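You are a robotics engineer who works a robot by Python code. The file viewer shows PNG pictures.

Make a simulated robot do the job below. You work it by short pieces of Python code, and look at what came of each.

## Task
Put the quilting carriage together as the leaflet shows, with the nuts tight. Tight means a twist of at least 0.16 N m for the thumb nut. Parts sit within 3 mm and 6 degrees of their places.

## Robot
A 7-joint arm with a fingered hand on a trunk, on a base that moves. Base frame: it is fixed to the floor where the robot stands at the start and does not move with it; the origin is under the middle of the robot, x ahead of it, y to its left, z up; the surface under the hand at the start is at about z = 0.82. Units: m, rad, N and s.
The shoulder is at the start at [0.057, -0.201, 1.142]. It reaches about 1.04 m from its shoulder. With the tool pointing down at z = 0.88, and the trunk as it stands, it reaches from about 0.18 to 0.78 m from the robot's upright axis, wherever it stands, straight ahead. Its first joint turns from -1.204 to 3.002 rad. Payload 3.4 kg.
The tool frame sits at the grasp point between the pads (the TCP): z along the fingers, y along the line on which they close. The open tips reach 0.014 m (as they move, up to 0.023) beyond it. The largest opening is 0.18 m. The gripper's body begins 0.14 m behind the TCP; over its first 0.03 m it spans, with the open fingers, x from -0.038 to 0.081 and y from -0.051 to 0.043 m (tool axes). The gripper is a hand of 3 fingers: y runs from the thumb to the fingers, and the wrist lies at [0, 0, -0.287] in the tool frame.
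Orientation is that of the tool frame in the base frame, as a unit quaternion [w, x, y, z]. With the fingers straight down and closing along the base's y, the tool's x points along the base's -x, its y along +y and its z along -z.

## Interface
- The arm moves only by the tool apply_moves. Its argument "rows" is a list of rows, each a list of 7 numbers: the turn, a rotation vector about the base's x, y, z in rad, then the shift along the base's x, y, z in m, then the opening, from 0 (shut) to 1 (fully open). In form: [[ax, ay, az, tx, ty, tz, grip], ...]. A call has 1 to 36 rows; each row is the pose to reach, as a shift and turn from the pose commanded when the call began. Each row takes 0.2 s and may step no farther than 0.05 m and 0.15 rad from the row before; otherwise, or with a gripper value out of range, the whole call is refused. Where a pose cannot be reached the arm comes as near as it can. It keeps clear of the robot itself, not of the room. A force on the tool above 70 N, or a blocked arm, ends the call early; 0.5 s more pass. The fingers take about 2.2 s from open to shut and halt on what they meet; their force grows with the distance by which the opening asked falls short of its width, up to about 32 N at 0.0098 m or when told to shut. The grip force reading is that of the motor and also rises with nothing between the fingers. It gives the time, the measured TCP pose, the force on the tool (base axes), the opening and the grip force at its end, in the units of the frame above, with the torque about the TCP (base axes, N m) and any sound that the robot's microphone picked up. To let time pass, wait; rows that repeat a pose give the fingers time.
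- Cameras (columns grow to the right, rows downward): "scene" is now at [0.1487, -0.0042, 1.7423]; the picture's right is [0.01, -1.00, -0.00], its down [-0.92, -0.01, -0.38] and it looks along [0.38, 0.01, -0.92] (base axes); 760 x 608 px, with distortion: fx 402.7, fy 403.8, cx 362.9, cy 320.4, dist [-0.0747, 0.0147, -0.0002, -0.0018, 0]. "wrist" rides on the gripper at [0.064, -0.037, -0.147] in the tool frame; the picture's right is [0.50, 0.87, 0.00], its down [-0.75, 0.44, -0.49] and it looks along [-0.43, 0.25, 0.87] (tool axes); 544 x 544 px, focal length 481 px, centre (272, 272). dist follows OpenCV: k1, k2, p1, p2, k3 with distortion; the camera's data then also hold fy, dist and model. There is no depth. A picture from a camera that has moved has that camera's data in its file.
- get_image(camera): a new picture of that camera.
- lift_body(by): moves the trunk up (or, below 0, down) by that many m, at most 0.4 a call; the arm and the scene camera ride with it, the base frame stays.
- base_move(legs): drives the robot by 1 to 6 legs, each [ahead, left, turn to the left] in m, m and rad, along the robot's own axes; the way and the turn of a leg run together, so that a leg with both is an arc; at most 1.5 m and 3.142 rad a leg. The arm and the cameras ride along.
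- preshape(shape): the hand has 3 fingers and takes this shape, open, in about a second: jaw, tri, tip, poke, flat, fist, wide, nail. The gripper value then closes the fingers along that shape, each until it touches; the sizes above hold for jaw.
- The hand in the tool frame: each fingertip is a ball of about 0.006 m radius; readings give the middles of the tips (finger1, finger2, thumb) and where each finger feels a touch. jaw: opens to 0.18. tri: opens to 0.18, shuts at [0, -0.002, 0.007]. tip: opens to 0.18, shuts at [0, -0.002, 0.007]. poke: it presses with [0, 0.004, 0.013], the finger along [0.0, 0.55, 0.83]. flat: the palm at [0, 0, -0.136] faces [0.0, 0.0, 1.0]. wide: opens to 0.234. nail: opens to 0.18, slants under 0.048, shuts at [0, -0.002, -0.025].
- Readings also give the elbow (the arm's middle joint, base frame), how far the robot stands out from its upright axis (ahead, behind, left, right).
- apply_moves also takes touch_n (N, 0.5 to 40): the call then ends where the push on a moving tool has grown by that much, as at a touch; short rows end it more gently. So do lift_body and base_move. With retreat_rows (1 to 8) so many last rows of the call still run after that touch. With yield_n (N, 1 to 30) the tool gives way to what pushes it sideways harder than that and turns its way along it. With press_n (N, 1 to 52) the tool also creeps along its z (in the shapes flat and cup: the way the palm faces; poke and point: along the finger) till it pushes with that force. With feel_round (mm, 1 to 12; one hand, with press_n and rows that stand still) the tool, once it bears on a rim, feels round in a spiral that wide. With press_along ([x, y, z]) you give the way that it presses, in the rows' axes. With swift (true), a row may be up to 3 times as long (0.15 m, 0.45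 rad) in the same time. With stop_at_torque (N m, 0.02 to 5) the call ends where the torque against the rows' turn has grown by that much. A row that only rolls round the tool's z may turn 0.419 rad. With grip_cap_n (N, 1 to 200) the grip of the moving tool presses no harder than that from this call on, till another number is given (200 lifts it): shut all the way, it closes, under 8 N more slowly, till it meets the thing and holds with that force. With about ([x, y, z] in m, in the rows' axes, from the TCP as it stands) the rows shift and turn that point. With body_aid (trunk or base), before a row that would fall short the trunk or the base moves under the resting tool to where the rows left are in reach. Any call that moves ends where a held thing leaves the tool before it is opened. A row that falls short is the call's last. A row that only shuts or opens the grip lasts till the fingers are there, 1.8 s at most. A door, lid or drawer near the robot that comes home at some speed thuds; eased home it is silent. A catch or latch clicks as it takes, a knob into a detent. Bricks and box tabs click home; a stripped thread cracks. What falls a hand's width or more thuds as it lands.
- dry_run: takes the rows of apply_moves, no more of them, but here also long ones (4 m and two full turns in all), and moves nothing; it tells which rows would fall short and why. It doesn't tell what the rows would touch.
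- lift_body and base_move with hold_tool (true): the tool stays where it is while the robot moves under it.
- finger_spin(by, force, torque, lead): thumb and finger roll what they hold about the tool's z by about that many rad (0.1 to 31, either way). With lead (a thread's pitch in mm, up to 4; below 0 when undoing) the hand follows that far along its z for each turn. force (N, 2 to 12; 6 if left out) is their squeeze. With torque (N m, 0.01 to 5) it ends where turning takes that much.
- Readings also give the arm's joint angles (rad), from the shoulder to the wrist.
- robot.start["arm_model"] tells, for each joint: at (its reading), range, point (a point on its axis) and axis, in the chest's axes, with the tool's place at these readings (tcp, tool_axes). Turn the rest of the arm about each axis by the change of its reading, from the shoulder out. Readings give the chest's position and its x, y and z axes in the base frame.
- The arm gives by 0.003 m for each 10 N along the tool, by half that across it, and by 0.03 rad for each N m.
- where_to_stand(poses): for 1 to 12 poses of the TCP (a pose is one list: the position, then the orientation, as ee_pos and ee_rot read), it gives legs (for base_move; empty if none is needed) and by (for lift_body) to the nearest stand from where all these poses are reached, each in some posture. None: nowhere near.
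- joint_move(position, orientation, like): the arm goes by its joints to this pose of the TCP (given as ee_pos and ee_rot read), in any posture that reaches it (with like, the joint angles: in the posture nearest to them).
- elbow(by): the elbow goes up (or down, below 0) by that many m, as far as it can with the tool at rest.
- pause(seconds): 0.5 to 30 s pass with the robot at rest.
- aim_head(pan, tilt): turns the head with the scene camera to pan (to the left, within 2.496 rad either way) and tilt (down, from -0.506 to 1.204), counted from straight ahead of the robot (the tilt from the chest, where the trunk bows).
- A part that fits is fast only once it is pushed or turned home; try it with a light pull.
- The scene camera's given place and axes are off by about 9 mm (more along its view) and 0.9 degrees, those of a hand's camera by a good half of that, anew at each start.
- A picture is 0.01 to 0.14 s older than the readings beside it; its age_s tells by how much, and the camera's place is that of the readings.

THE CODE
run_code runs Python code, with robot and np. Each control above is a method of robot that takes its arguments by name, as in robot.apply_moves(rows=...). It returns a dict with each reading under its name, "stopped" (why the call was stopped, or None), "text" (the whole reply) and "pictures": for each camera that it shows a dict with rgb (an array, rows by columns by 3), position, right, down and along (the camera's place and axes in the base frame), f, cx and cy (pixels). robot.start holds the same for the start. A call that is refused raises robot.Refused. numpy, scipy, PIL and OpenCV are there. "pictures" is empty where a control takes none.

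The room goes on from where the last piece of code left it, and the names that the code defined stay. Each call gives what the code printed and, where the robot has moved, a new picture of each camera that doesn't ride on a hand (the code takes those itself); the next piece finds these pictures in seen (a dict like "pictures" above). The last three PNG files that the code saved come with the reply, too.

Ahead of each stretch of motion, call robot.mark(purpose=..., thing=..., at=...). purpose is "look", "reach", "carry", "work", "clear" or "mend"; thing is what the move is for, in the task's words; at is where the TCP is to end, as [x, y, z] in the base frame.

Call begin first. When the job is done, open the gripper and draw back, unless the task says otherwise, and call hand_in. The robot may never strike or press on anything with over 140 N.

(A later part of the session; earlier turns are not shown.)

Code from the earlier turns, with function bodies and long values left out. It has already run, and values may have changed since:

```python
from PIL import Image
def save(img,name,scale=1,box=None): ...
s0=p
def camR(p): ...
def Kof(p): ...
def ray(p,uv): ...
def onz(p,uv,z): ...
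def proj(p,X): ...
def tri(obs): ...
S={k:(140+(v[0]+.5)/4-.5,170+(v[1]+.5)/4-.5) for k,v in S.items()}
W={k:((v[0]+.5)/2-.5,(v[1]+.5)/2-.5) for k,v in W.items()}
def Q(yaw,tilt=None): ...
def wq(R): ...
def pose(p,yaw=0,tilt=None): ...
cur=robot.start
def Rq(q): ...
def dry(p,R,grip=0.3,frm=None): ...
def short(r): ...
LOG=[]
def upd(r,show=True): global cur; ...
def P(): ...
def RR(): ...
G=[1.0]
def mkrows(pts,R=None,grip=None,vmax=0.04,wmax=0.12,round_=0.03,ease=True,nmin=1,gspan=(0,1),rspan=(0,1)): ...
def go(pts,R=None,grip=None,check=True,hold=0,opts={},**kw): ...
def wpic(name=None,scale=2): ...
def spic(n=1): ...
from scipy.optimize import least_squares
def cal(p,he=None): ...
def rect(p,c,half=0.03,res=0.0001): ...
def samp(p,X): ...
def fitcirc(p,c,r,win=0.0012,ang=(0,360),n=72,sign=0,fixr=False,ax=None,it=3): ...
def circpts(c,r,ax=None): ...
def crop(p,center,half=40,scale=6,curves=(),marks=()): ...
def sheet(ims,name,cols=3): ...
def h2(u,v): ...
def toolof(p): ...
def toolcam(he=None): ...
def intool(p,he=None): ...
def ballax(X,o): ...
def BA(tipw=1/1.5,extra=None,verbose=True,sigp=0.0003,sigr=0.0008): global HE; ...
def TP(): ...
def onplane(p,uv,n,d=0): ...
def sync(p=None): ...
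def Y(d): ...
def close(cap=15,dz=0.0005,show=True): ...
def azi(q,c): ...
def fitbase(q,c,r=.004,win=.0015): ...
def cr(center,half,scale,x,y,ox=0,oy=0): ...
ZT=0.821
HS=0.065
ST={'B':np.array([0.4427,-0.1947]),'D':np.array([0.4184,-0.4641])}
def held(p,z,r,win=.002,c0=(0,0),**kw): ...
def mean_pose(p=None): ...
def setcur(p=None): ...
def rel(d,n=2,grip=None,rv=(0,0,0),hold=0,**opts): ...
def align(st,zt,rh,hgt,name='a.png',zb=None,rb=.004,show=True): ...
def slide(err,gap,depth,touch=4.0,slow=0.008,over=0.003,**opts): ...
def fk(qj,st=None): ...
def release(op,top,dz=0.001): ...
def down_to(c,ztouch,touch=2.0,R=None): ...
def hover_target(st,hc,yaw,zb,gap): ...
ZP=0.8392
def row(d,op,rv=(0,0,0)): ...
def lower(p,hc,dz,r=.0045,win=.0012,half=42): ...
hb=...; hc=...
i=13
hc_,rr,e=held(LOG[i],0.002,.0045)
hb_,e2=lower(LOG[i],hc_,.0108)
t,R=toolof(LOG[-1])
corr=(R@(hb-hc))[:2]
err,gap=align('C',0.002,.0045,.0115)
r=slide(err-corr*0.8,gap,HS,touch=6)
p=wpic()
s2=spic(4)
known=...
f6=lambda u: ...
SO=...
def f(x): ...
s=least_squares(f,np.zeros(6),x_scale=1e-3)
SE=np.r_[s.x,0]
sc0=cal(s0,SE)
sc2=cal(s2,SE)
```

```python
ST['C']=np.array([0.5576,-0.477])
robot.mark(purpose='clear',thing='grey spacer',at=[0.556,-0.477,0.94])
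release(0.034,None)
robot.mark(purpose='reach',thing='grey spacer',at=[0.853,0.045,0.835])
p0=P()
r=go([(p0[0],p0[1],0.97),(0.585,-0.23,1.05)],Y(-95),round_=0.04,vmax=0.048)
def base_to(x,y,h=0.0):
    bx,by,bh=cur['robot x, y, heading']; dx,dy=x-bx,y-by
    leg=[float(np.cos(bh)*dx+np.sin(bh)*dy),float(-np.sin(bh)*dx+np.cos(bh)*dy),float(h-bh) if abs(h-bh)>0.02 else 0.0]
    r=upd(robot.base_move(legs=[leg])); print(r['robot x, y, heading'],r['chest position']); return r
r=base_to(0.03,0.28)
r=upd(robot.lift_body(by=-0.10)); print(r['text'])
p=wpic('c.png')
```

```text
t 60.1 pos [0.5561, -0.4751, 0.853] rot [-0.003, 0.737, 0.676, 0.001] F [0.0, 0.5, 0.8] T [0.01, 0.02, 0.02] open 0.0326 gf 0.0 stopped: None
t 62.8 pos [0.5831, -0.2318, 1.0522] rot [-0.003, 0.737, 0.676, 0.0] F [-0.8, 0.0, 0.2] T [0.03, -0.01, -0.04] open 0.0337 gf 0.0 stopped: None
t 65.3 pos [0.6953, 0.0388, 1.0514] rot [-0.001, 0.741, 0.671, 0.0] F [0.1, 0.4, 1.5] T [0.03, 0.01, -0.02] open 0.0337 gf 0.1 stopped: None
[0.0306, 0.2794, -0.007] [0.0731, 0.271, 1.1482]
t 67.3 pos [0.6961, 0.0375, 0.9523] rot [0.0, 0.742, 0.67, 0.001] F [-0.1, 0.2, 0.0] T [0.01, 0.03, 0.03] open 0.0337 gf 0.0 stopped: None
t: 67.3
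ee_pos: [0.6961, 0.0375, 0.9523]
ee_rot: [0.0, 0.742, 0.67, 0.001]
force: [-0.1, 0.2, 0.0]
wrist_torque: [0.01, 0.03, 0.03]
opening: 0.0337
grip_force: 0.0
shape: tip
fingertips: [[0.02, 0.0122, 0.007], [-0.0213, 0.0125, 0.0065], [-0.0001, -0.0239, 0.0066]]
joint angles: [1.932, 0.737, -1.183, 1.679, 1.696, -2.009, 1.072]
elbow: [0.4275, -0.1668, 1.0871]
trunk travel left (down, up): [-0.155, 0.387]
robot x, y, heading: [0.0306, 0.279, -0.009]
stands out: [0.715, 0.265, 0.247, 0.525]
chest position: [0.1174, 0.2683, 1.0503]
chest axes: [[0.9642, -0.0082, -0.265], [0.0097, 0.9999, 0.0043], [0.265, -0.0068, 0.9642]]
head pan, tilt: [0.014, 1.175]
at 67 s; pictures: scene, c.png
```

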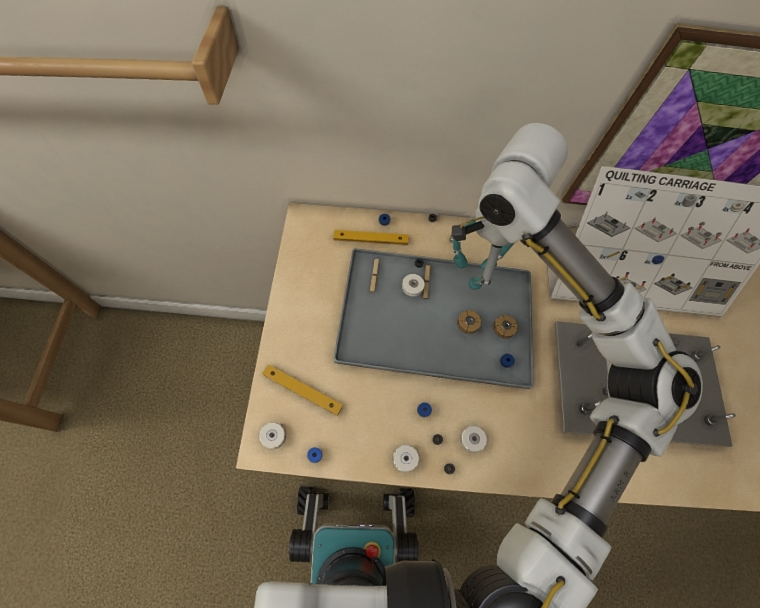

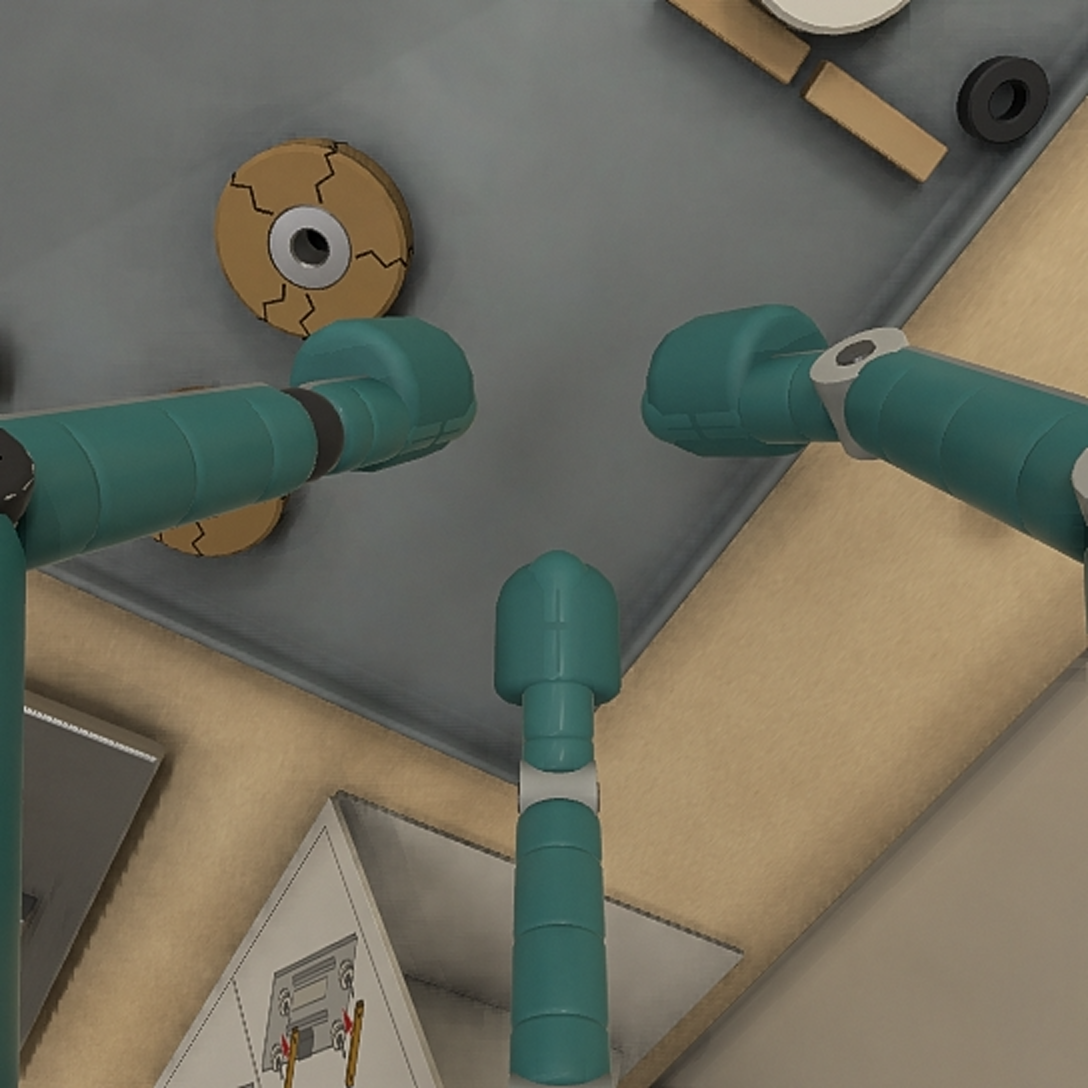

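```python
q=cal(p)
c_,r_,e=fitcirc(q,onz(q,h2(310,246),.8437),.011); print('br2',c_,r_,e)
c_,r_,e=fitcirc(q,onz(q,h2(1008,100),.836),.0045); print('bk3',c_,r_,e)
print('wall',onz(q,[h2(1085,655),h2(880,850),h2(665,1065)],ZT))
s3=spic(3); sc3=cal(s3,SE)
t,R,pts=fk(cur['joint angles']); off=P()-t; W_=pts[5]+off; fa=pts[5]-pts[4]; print(W_,fa/np.linalg.norm(fa))
ax6=np.cross(fa,[0,0,1.]); ax6/=np.linalg.norm(ax6)
fh=np.cross([0,0,1.],ax6)
save(s3['rgb'],'b.png',8,(440,110,600,300))
cv=[np.array([W_+ax6*s for s in np.linspace(-.1,.1,42)]),np.array([W_+fh*s for s in np.linspace(-.1,.1,42)])]
print(ax6,fh)
sheet([crop(sc3,(520,190),80,7,cv)],'a.png')
```

```text
br2 [0.6304 0.0261 0.8437] 0.010216378187392402 0.08484115021288349
bk3 [0.7763 0.1297 0.836 ] 0.0046649297752367645 0.19619690677747936
wall [[ 0.9193 -0.0027  0.821 ]
 [ 0.9082 -0.1134  0.821 ]
 [ 0.8963 -0.2757  0.821 ]]
[0.6945 0.0374 1.2395] [0.7078 0.5729 0.4132]
[ 0.6291 -0.7773  0.    ] [ 0.7773  0.6291 -0.    ]
at 67 s; pictures: b.png, a.png
```

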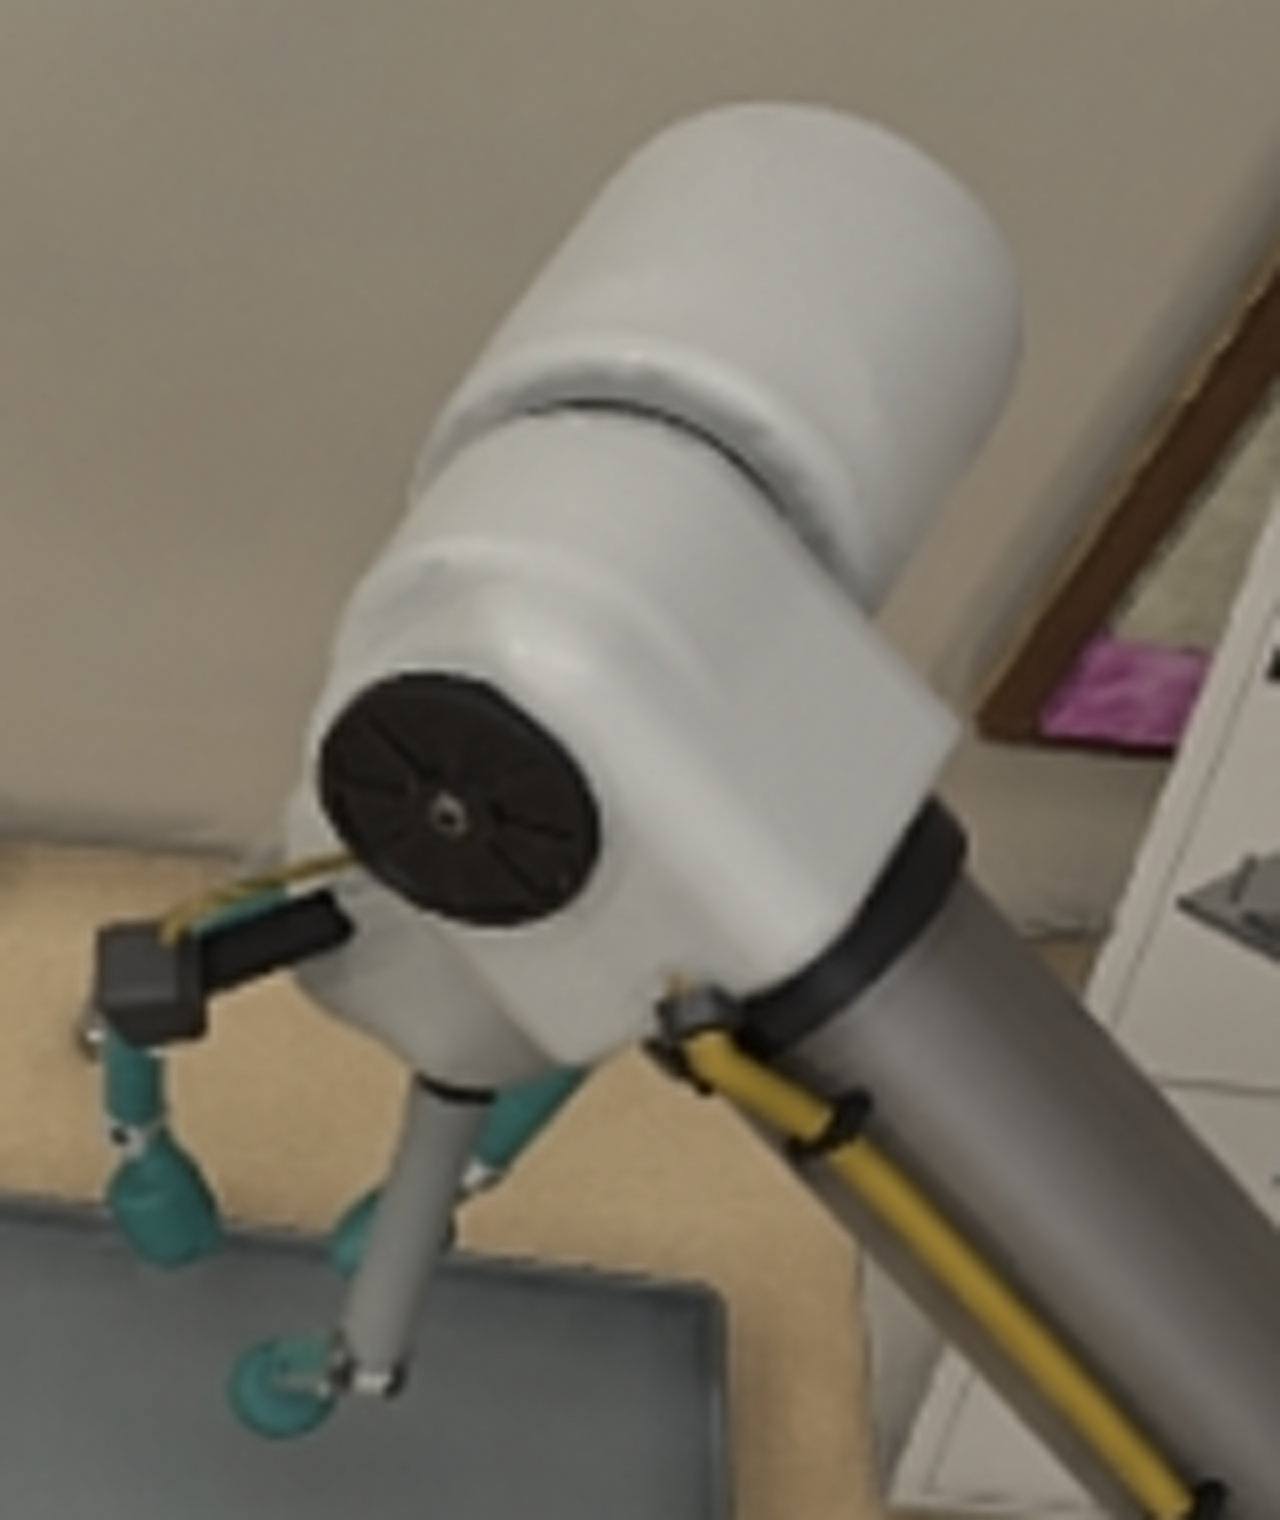

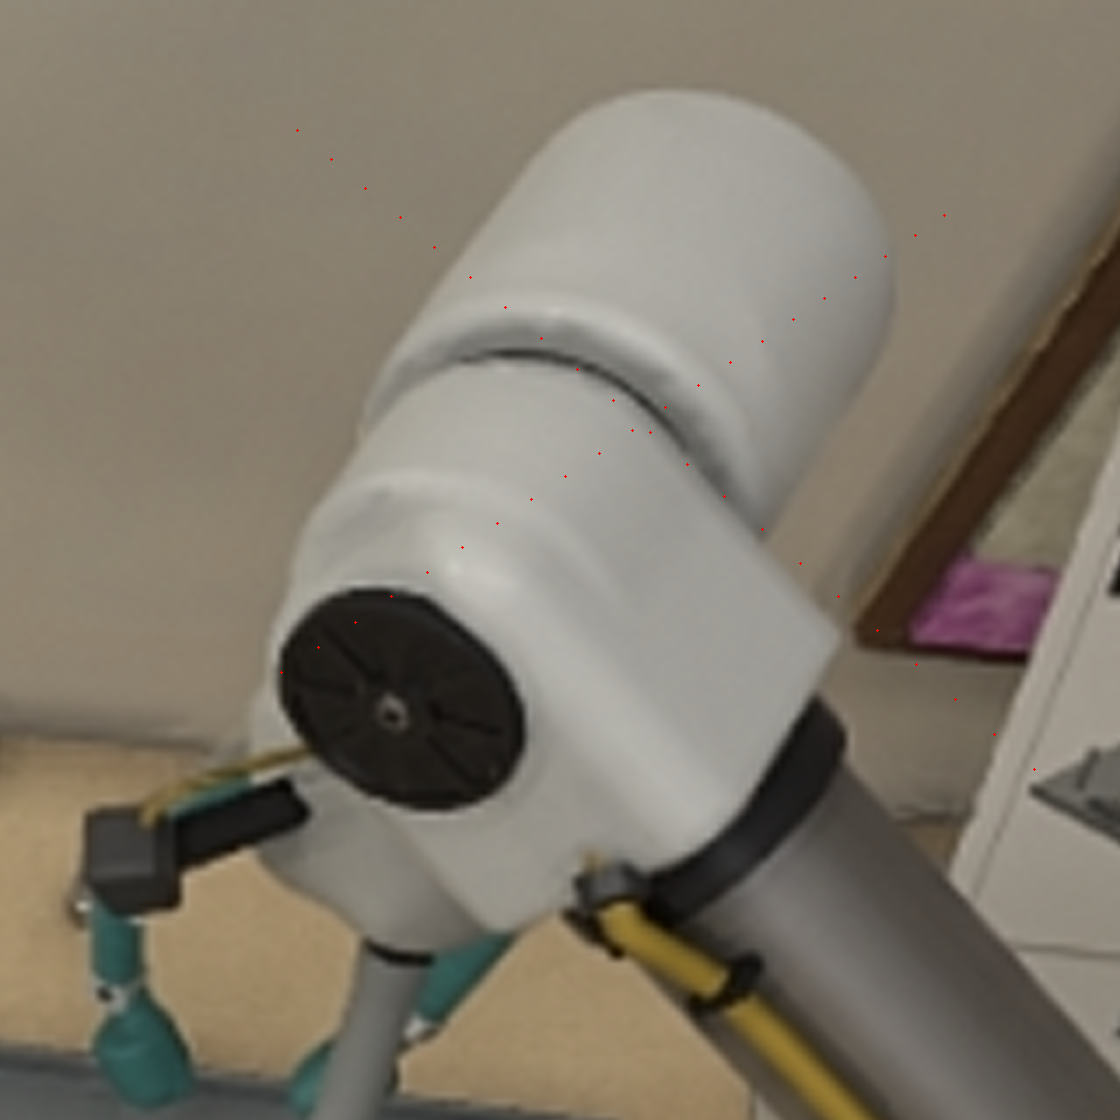

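```python
yw=np.array([0.09,0.996,0]); yw/=np.linalg.norm(yw); xw=np.cross(yw,[0,0,1.])
def YT(yaw,tilt): return Q(np.radians(yaw),-np.radians(tilt)*yw)
e4=onz(cal(LOG[0]),W['sp4'],.833); e4b=onz(sc2,(140+1038/5-.4,155+163/5-.4),.833); print(e4,e4b)
setcur()
g4=(e4+e4b)/2
r=go([(g4[0]-0.02,g4[1],0.91),(g4[0]-0.002,g4[1],0.872)],YT(-95,4),vmax=0.035,rspan=(0,0.7))
print(r['joint angles'],r['stands out'])
p=wpic('c.png'); q=cal(p); c,rr,e=fitcirc(q,(g4[0],g4[1],0.8325),.0046,win=.003); print(c,rr,e)
sheet([crop(q,proj(q,c),60,6,[circpts(c,rr)])],'b.png')
```

```text
[0.8511 0.0454 0.833 ] [0.8519 0.0444 0.833 ]
t 69.2 pos [0.8503, 0.0466, 0.8725] rot [0.023, 0.738, 0.675, 0.023] F [0.1, -0.5, -0.3] T [0.03, -0.02, 0.02] open 0.0337 gf 0.0 stopped: None
[1.977, 0.461, -1.485, 1.087, 1.564, -1.703, 0.707] [0.862, 0.264, 0.247, 0.423]
[0.8521 0.0448 0.8325] 0.004638427994006553 0.3007085219903168
at 69 s; pictures: scene, c.png, b.png
```

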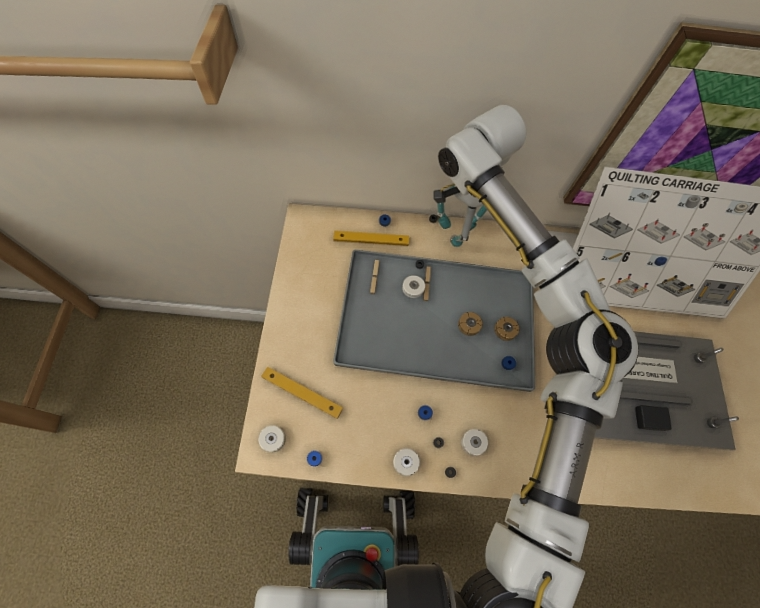

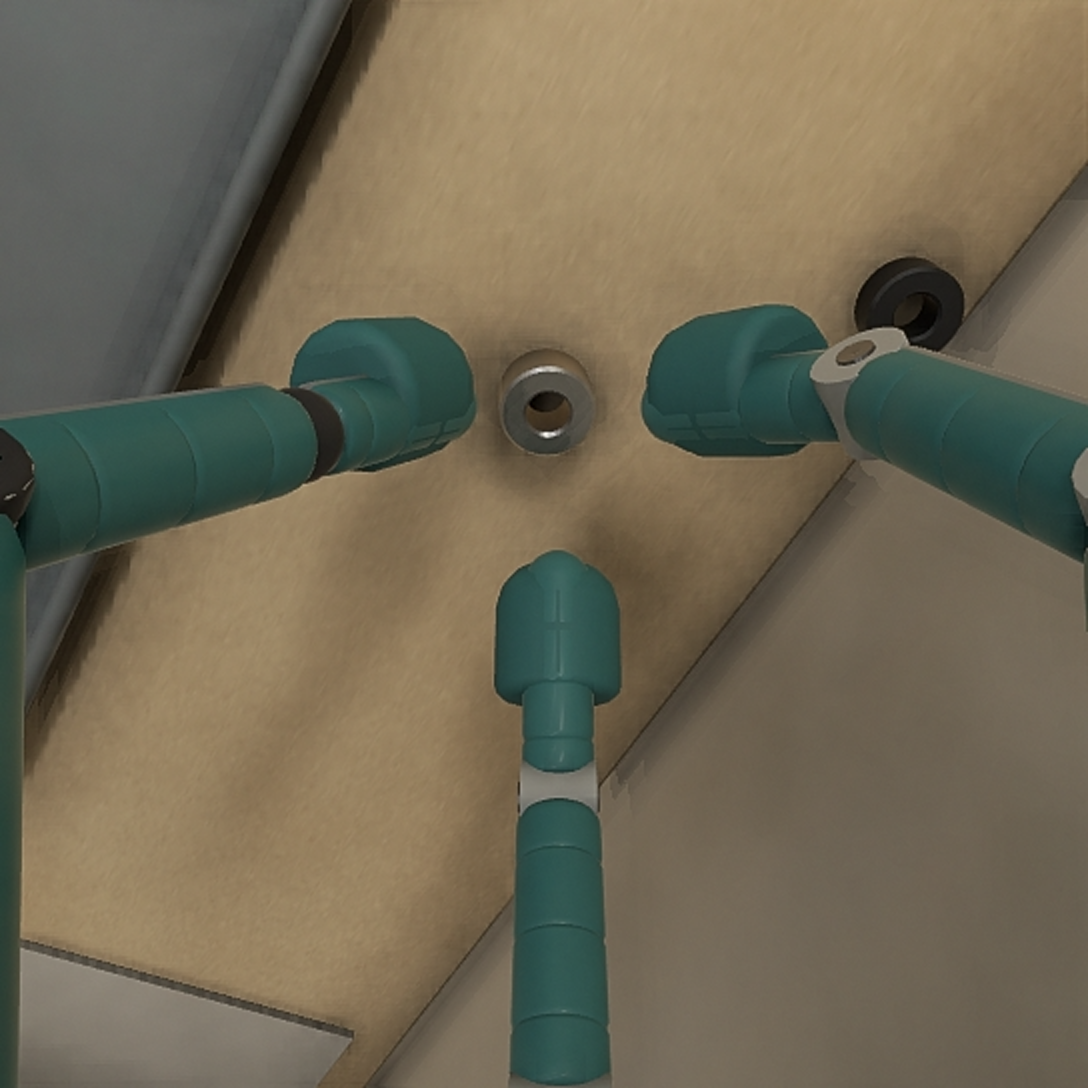

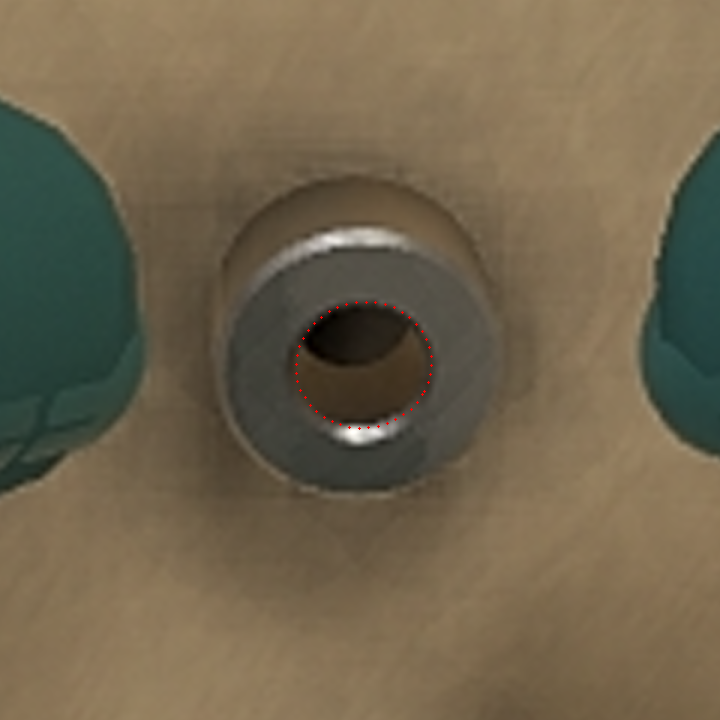

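```python
wl=onz(q,[h2(1087,165),h2(975,305),h2(850,462),h2(612,778),h2(372,1082)],ZT); print('wall',wl)
c_,r_,e=fitcirc(q,onz(q,h2(916,313),.831),.0047,ang=(20,200)); print('bk4',c_,r_,e); BK4=c_.copy(); PID_BK4=p['id']
down_to(c-xw*0.0005,0.836); close(15,dz=-0.0003)
p=wpic(); t,R=toolof(p); q=cal(p); c,rr,e=fitcirc(q,c,.0045,win=.002); hc=R.T@(c-t); print(hc,rr,e,mean_pose()); setcur()
sheet([crop(p,(275,240),80,4)],'b.png')
def align2(st,hc0,rh,hgt,name='a.png',zb=None,rb=.004,win=.002,low=None):
    # part upright in the world; hc0: its upper hole in the tool frame
    p=wpic(); q=cal(p); t,R=toolof(p)
    h,rr,e1=fitcirc(q,t+R@hc0,rh,win=win); c,r_,e=fitbase(q,np.r_[ST[st],ZP if zb is None else zb],rb,win=.0025); part=h-[0,0,hgt]
    cv=[circpts(c,r_),circpts(np.r_[c[:2],ZP+HS],.004),circpts(h,rr)]
    if low:
        a=azi(q,h)+180; hb,_,e2=fitcirc(q,h-[0,0,low],.0045,win=.0012,ang=(a-42,a+42),n=24,sign=-1,fixr=True); print('lower mouth',(hb-h)*1e3,round(e2,2)); cv.append(circpts(hb,.0045))
    print('tcp',t,'hole',R.T@(h-t)*1e3,round(rr*1e3,2),round(e1,2),'stud',c,round(e,2),'gap mm',round((part[2]-ZP-HS)*1e3,1),'err mm',(c-part)[:2]*1e3)
    sheet([crop(q,proj(q,part),80,6,cv)],name)
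    return (c-part)[:2],part[2]-ZP-HS
robot.mark(purpose='carry',thing='grey spacer',at=[0.582,-0.207,0.854])
Rg=YT(-95,4)
tg=np.r_[ST['A'],ZP+HS+0.006+0.0115]-Rg.apply(hc); p0=P()
r=go([p0+[-0.005,0,0.05],(0.70,-0.03,0.95),(tg[0]+0.015,tg[1]+0.03,0.95),tg+[0,0,0.015],tg],Rg,round_=0.05,vmax=0.045)
err,gap=align2('A',hc,.0045,.0115,low=.0108); save(LOG[-1]['rgb'],'c.png',2)
```

```text
wall [[ 0.9293  0.1302  0.821 ]
 [ 0.9265  0.0984  0.821 ]
 [ 0.9231  0.057   0.821 ]
 [ 0.9175 -0.0518  0.821 ]
 [ 0.9057 -0.2138  0.821 ]]
bk4 [0.9111 0.0926 0.831 ] 0.004837281969003593 0.13084359113951732
t 71.9 pos [0.8519, 0.044, 0.836] rot [0.023, 0.738, 0.675, 0.023] F [-0.4, 0.8, -0.3] T [0.0, 0.04, -0.03] open 0.0349 gf 0.1 stopped: stopped in row 11: the force on the tool changed by as much as was asked; the commanded pose now lies on the row's line, as far along as the tool got
t 73.6 pos [0.8521, 0.044, 0.836] rot [0.024, 0.737, 0.675, 0.024] F [0.4, 0.7, 0.3] T [0.0, 0.0, 0.0] open 0.0156 gf 14.9 stopped: None
touch [[0.0081, 0.006, 0.0067], [-0.009, 0.0067, 0.0071], [0.0001, -0.0094, 0.0067]]
tips [[0.0113, 0.0072, 0.0063], [-0.0119, 0.0088, 0.0073], [0.0007, -0.0127, 0.0074]]
[-0.0002  0.0003  0.003 ] 0.004605119726645525 0.31243045295785177 [0.8521 0.0444 0.8357]
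t 76.6 pos [0.5778, -0.2072, 0.9245] rot [0.027, 0.734, 0.678, 0.022] F [-0.9, -0.1, -1.2] T [-0.02, 0.0, -0.02] open 0.0158 gf 14.9 stopped: None
lower mouth [  0.4159   0.3764 -10.8   ] 0.18
tcp [ 0.578  -0.2072  0.924 ] hole [-1.1587  0.285   2.9859] 4.42 0.15 stud [ 0.5811 -0.2074  0.8392] 0.07 gap mm 5.3 err mm [2.6991 1.0391]
at 77 s; pictures: scene, b.png, a.png, c.png
```

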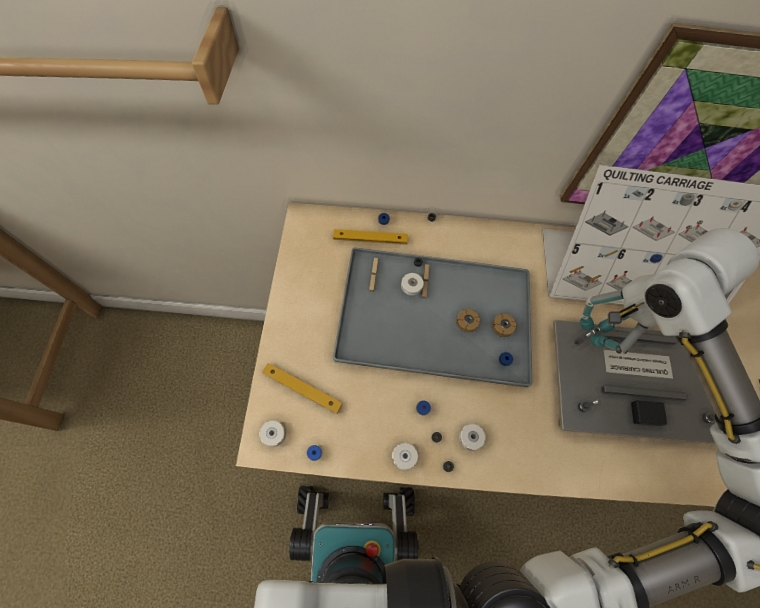

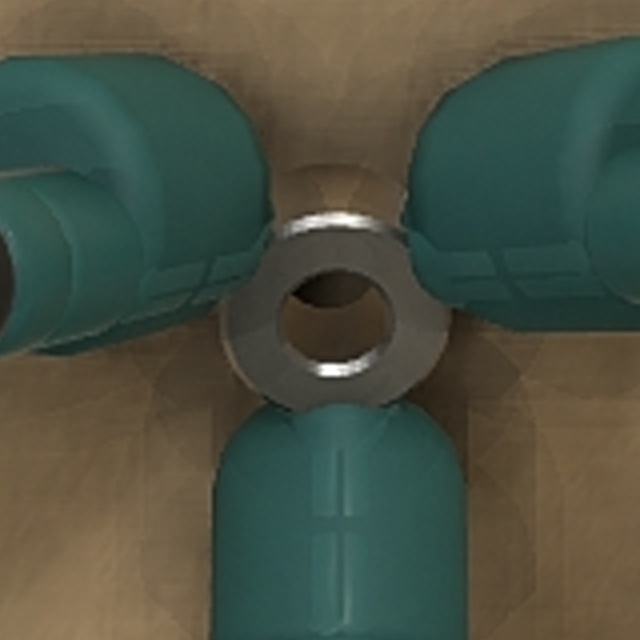

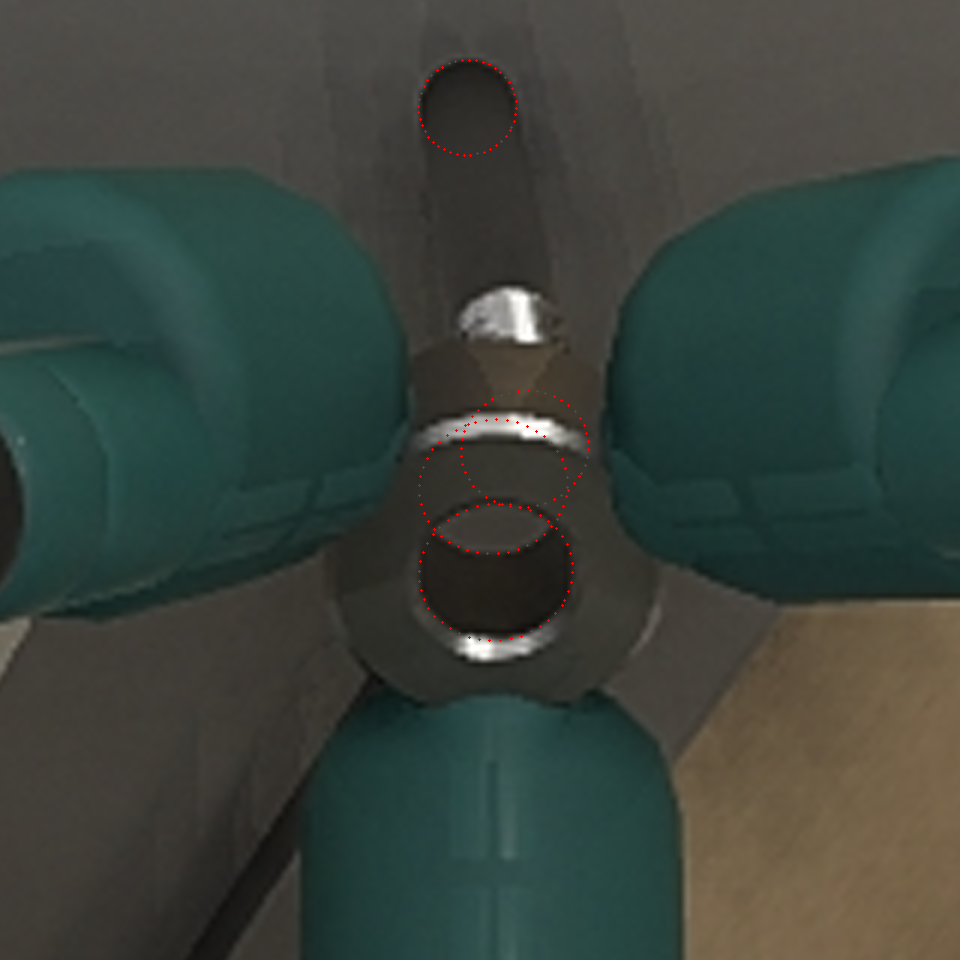

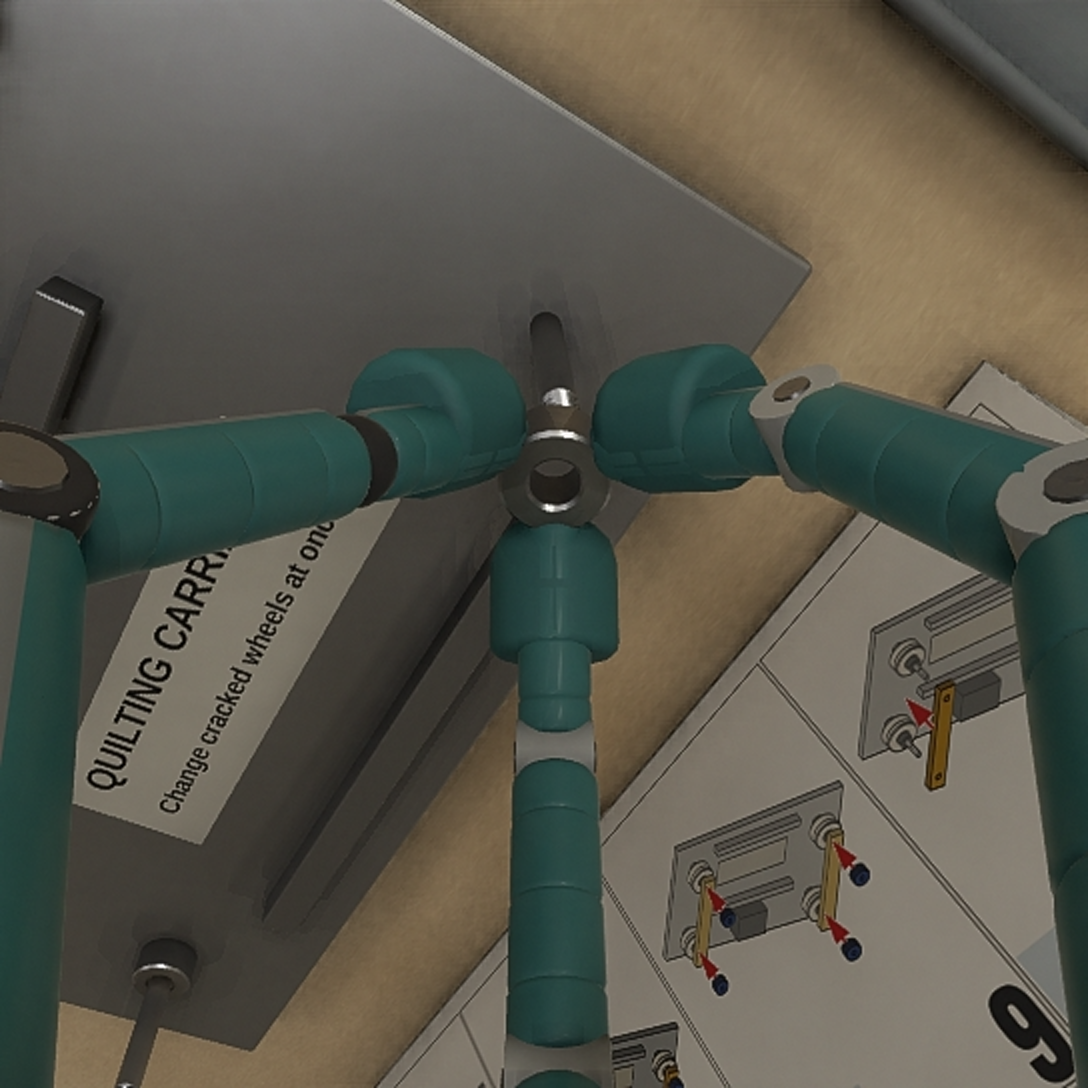

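```python
ST['A']=np.array([0.5814,-0.2074])
def slide(err,gap,depth,touch=6.0,slow=0.006,over=0.003,**opts):
    zs=[0.0005] if np.linalg.norm(err)>0.0015 else []
    zs+=list(np.arange(0.002,gap+slow,0.002)); z=zs[-1] if zs else 0
    tot=gap+depth+over
    n=int(np.ceil((tot-z-0.006)/0.005))
    if n>0: zs+=list(np.linspace(z,tot-0.006,n+1)[1:]); z=zs[-1]
    n=max(1,int(np.ceil((tot-z)/0.002-1e-6))); zs+=list(np.linspace(z,tot,n+1)[1:])
    rows=[[0,0,0,float(err[0]),float(err[1]),-float(z),G[0]] for z in zs]
    z0=mean_pose()[2]; r=robot.apply_moves(rows=rows,touch_n=touch,**opts); upd(r); sank=z0-P()[2]; print('sank mm',round(sank*1e3,1),'expected',round((gap+depth)*1e3,1)); return sank-(gap+depth)
d=slide(err-[0.0002,0.0004],gap,HS)
print(cur['fingertips']); p=wpic(); sheet([crop(p,(275,250),100,4)],'a.png')
s4=spic(3); save(s4['rgb'],'b.png',10,(365,240,465,310))
```

```text
t 78.7 pos [0.5837, -0.2088, 0.9183] rot [0.027, 0.734, 0.678, 0.022] F [0.2, 0.1, 2.2] T [-0.01, 0.04, -0.03] open 0.0166 gf 14.8 stopped: stopped in row 8: the force on the tool changed by as much as was asked; the commanded pose now lies on the row's line, as far along as the tool got
sank mm 5.9 expected 70.3
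[[0.0111, 0.0066, 0.0058], [-0.0121, 0.0073, 0.0069], [0.0, -0.0131, 0.0052]]
at 79 s; pictures: scene, a.png, b.png
```

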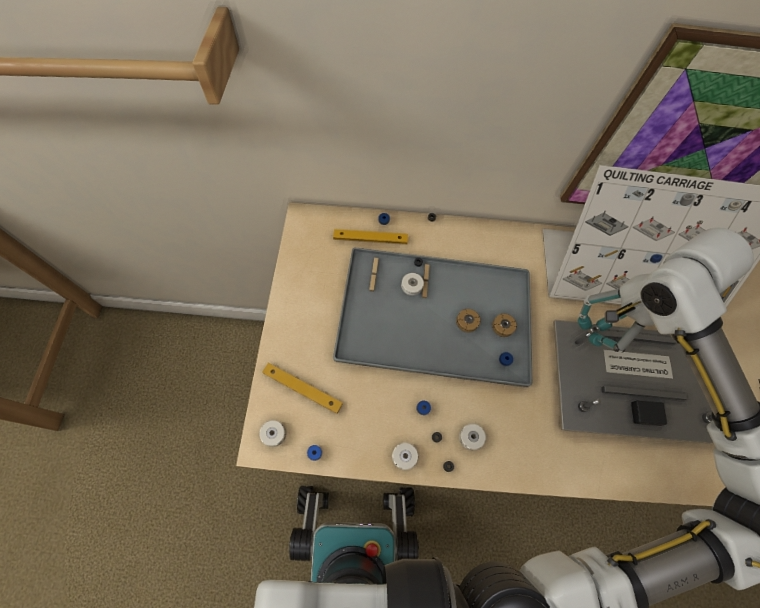

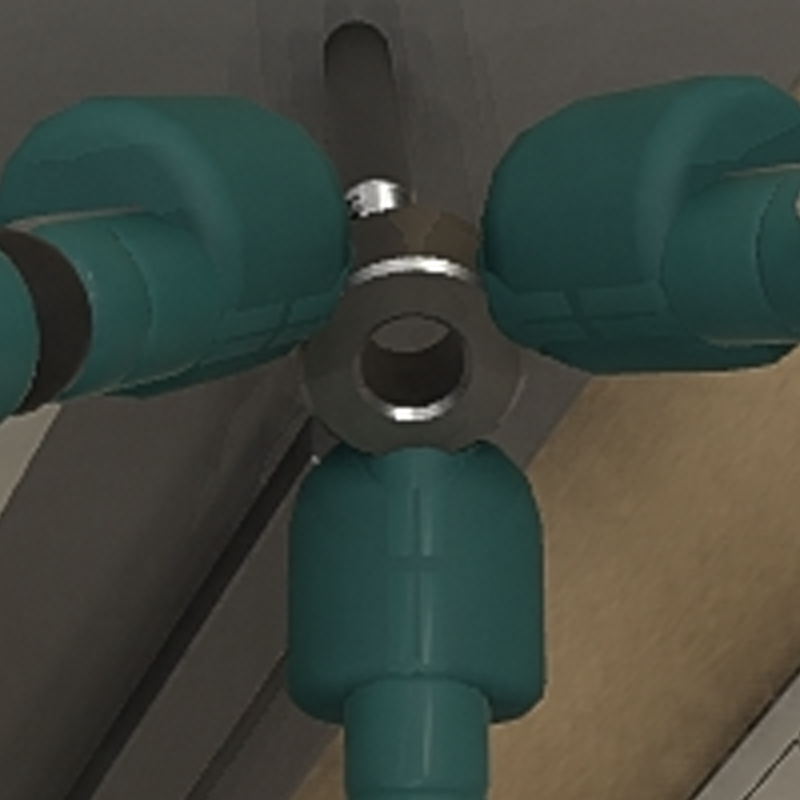

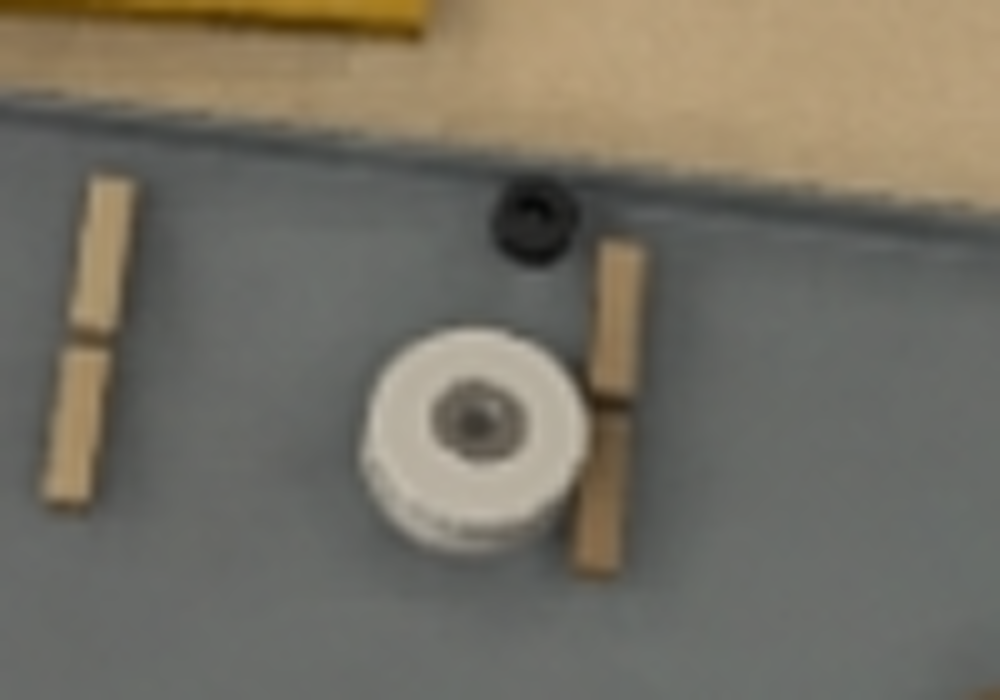

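```python
err,gap=align2('A',hc,.0045,.0115,low=.0108)
robot.mark(purpose='mend',thing='grey spacer',at=[0.581,-0.207,0.854])
r=upd(robot.apply_moves(rows=[[0,0,0,0,0,0.002,0],[0,0,0,float(err[0]),float(err[1]),0.003,0],[0,0,0,float(err[0]),float(err[1]),0.003,0]]))
err,gap=align2('A',hc,.0045,.0115,low=.0108)
```

```text
lower mouth [  0.2122   0.0844 -10.8   ] 0.05
tcp [ 0.5846 -0.207   0.9182] hole [-0.8671  0.3103  2.9888] 4.44 0.15 stud [ 0.5826 -0.2073  0.8392] 0.1 gap mm -0.5 err mm [-2.3951  0.6088]
t 80.0 pos [0.5818, -0.2065, 0.9219] rot [0.027, 0.734, 0.678, 0.022] F [-0.2, 0.5, -0.5] T [-0.01, 0.0, 0.0] open 0.0166 gf 14.8 stopped: None
lower mouth [  0.3533   0.1191 -10.8   ] 0.17
tcp [ 0.5815 -0.2068  0.922 ] hole [-0.5534  0.1261  2.9738] 4.44 0.14 stud [ 0.5821 -0.2079  0.8392] 0.05 gap mm 3.4 err mm [ 0.2283 -0.5046]
at 80 s; pictures: scene, a.png
```

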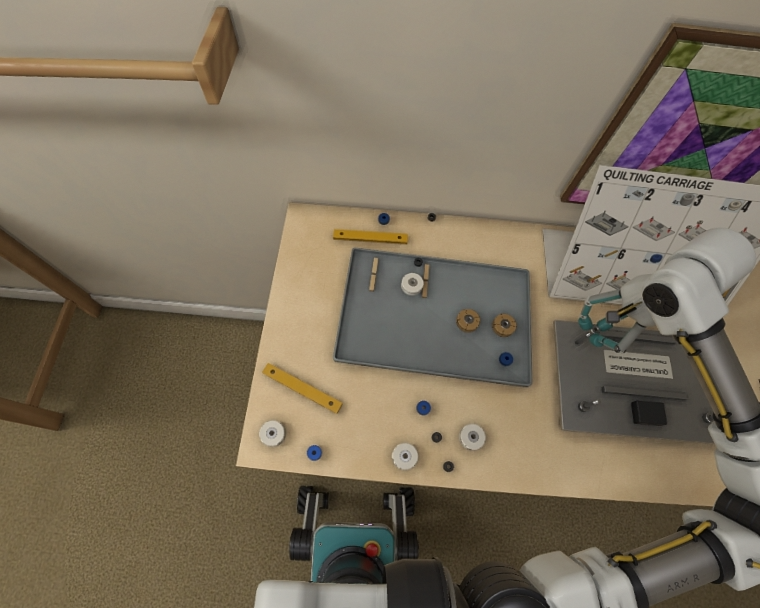

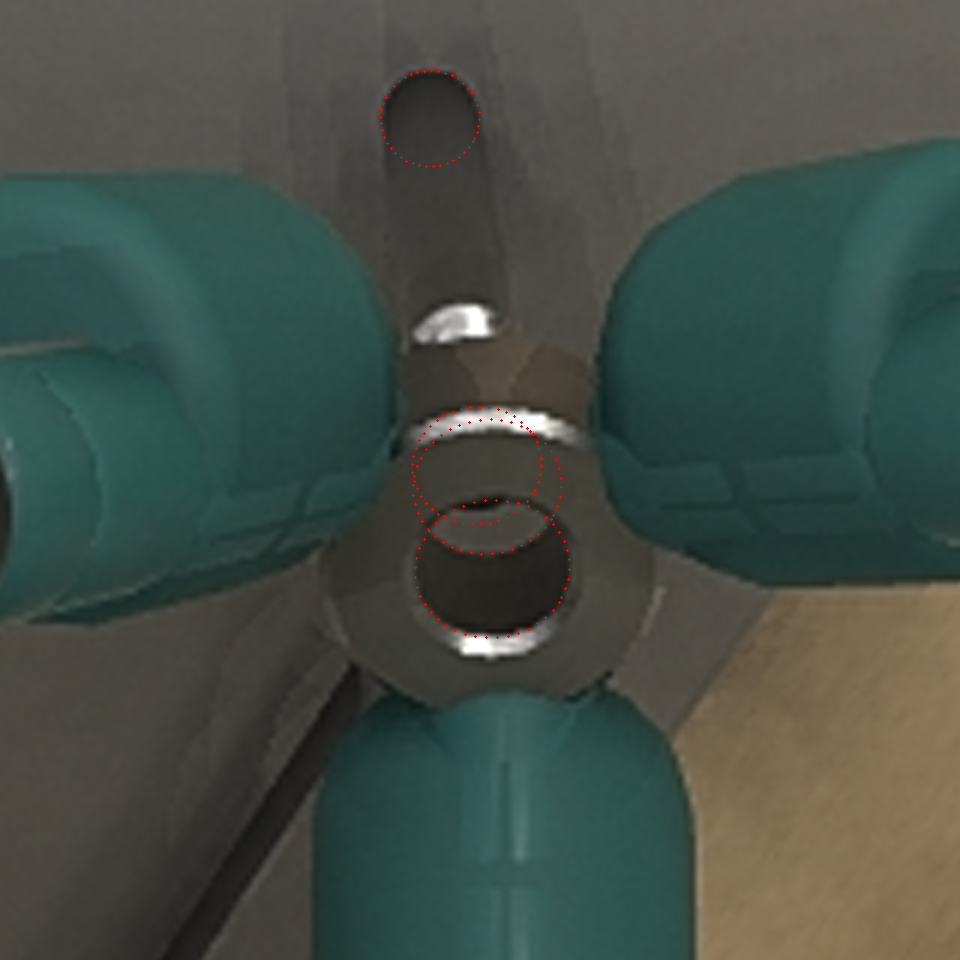

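```python
ST['A']=np.array([0.5819,-0.2075])
robot.mark(purpose='carry',thing='grey spacer',at=[0.581,-0.207,0.854])
d=slide(err-[0.0002,0.0001],gap,HS)
print(cur['fingertips']); p=wpic(); sheet([crop(p,(275,250),100,4)],'a.png')
# geometry round the wheel in the tray
q=cal(LOG[15]); Image.fromarray(np.hstack([rect(cal(LOG[0]),(0.735,0.14,.836),0.08,0.0002),rect(cal(s4,SE),(0.735,0.14,.836),0.08,0.0002)])).save('b.png')
for i,p_ in enumerate(LOG): print(i,p_['t'],p_['tp'])
```

```text
t 84.6 pos [0.5809, -0.2065, 0.8534] rot [0.027, 0.734, 0.678, 0.022] F [1.7, 1.2, 2.7] T [0.01, 0.02, 0.0] open 0.0174 gf 14.7 stopped: stopped in row 19: the force on the tool changed by as much as was asked; the commanded pose now lies on the row's line, as far along as the tool got
sank mm 68.6 expected 68.4
[[0.0107, 0.0077, 0.0075], [-0.0121, 0.0073, 0.0069], [-0.0001, -0.0128, 0.0058]]
0 0 [ 0.4434 -0.0153  1.1168]
1 4.1 [ 0.4536 -0.049   0.9319]
2 5.1 [ 0.4553 -0.0565  0.8649]
3 7.7 [ 0.4535 -0.0562  0.8493]
4 9.7 [ 0.4568 -0.0569  0.8341]
5 10.9 [ 0.4551 -0.0575  0.834 ]
6 13.1 [ 0.4441 -0.203   0.9442]
7 14.2 [ 0.4469 -0.1974  0.9226]
8 15.0 [ 0.4432 -0.1972  0.9221]
9 19.6 [ 0.4422 -0.1963  0.8526]
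10 21.8 [ 0.4412 -0.1976  0.9363]
11 24.7 [ 0.3332 -0.0845  0.8657]
12 28.3 [ 0.3342 -0.0906  0.8364]
13 31.2 [ 0.4198 -0.4646  0.9226]
14 33.9 [ 0.4199 -0.4663  0.9004]
15 41.5 [0.5337 0.102  0.87  ]
16 43.7 [0.534  0.1038 0.8404]
17 46.3 [0.5444 0.1008 0.8402]
18 49.0 [0.5393 0.1018 0.84  ]
19 52.8 [ 0.5556 -0.48    0.9235]
20 54.1 [ 0.5553 -0.4764  0.9225]
21 59.1 [ 0.5552 -0.4769  0.8524]
22 67.3 [0.6961 0.0375 0.9523]
23 69.2 [0.8503 0.0466 0.8725]
24 73.6 [0.8521 0.044  0.836 ]
25 76.6 [ 0.5778 -0.2072  0.9245]
26 78.7 [ 0.5837 -0.2088  0.9183]
27 78.7 [ 0.5837 -0.2088  0.9183]
28 80.0 [ 0.5818 -0.2065  0.9219]
29 84.6 [ 0.5809 -0.2065  0.8534]
at 85 s; pictures: scene, a.png, b.png
```

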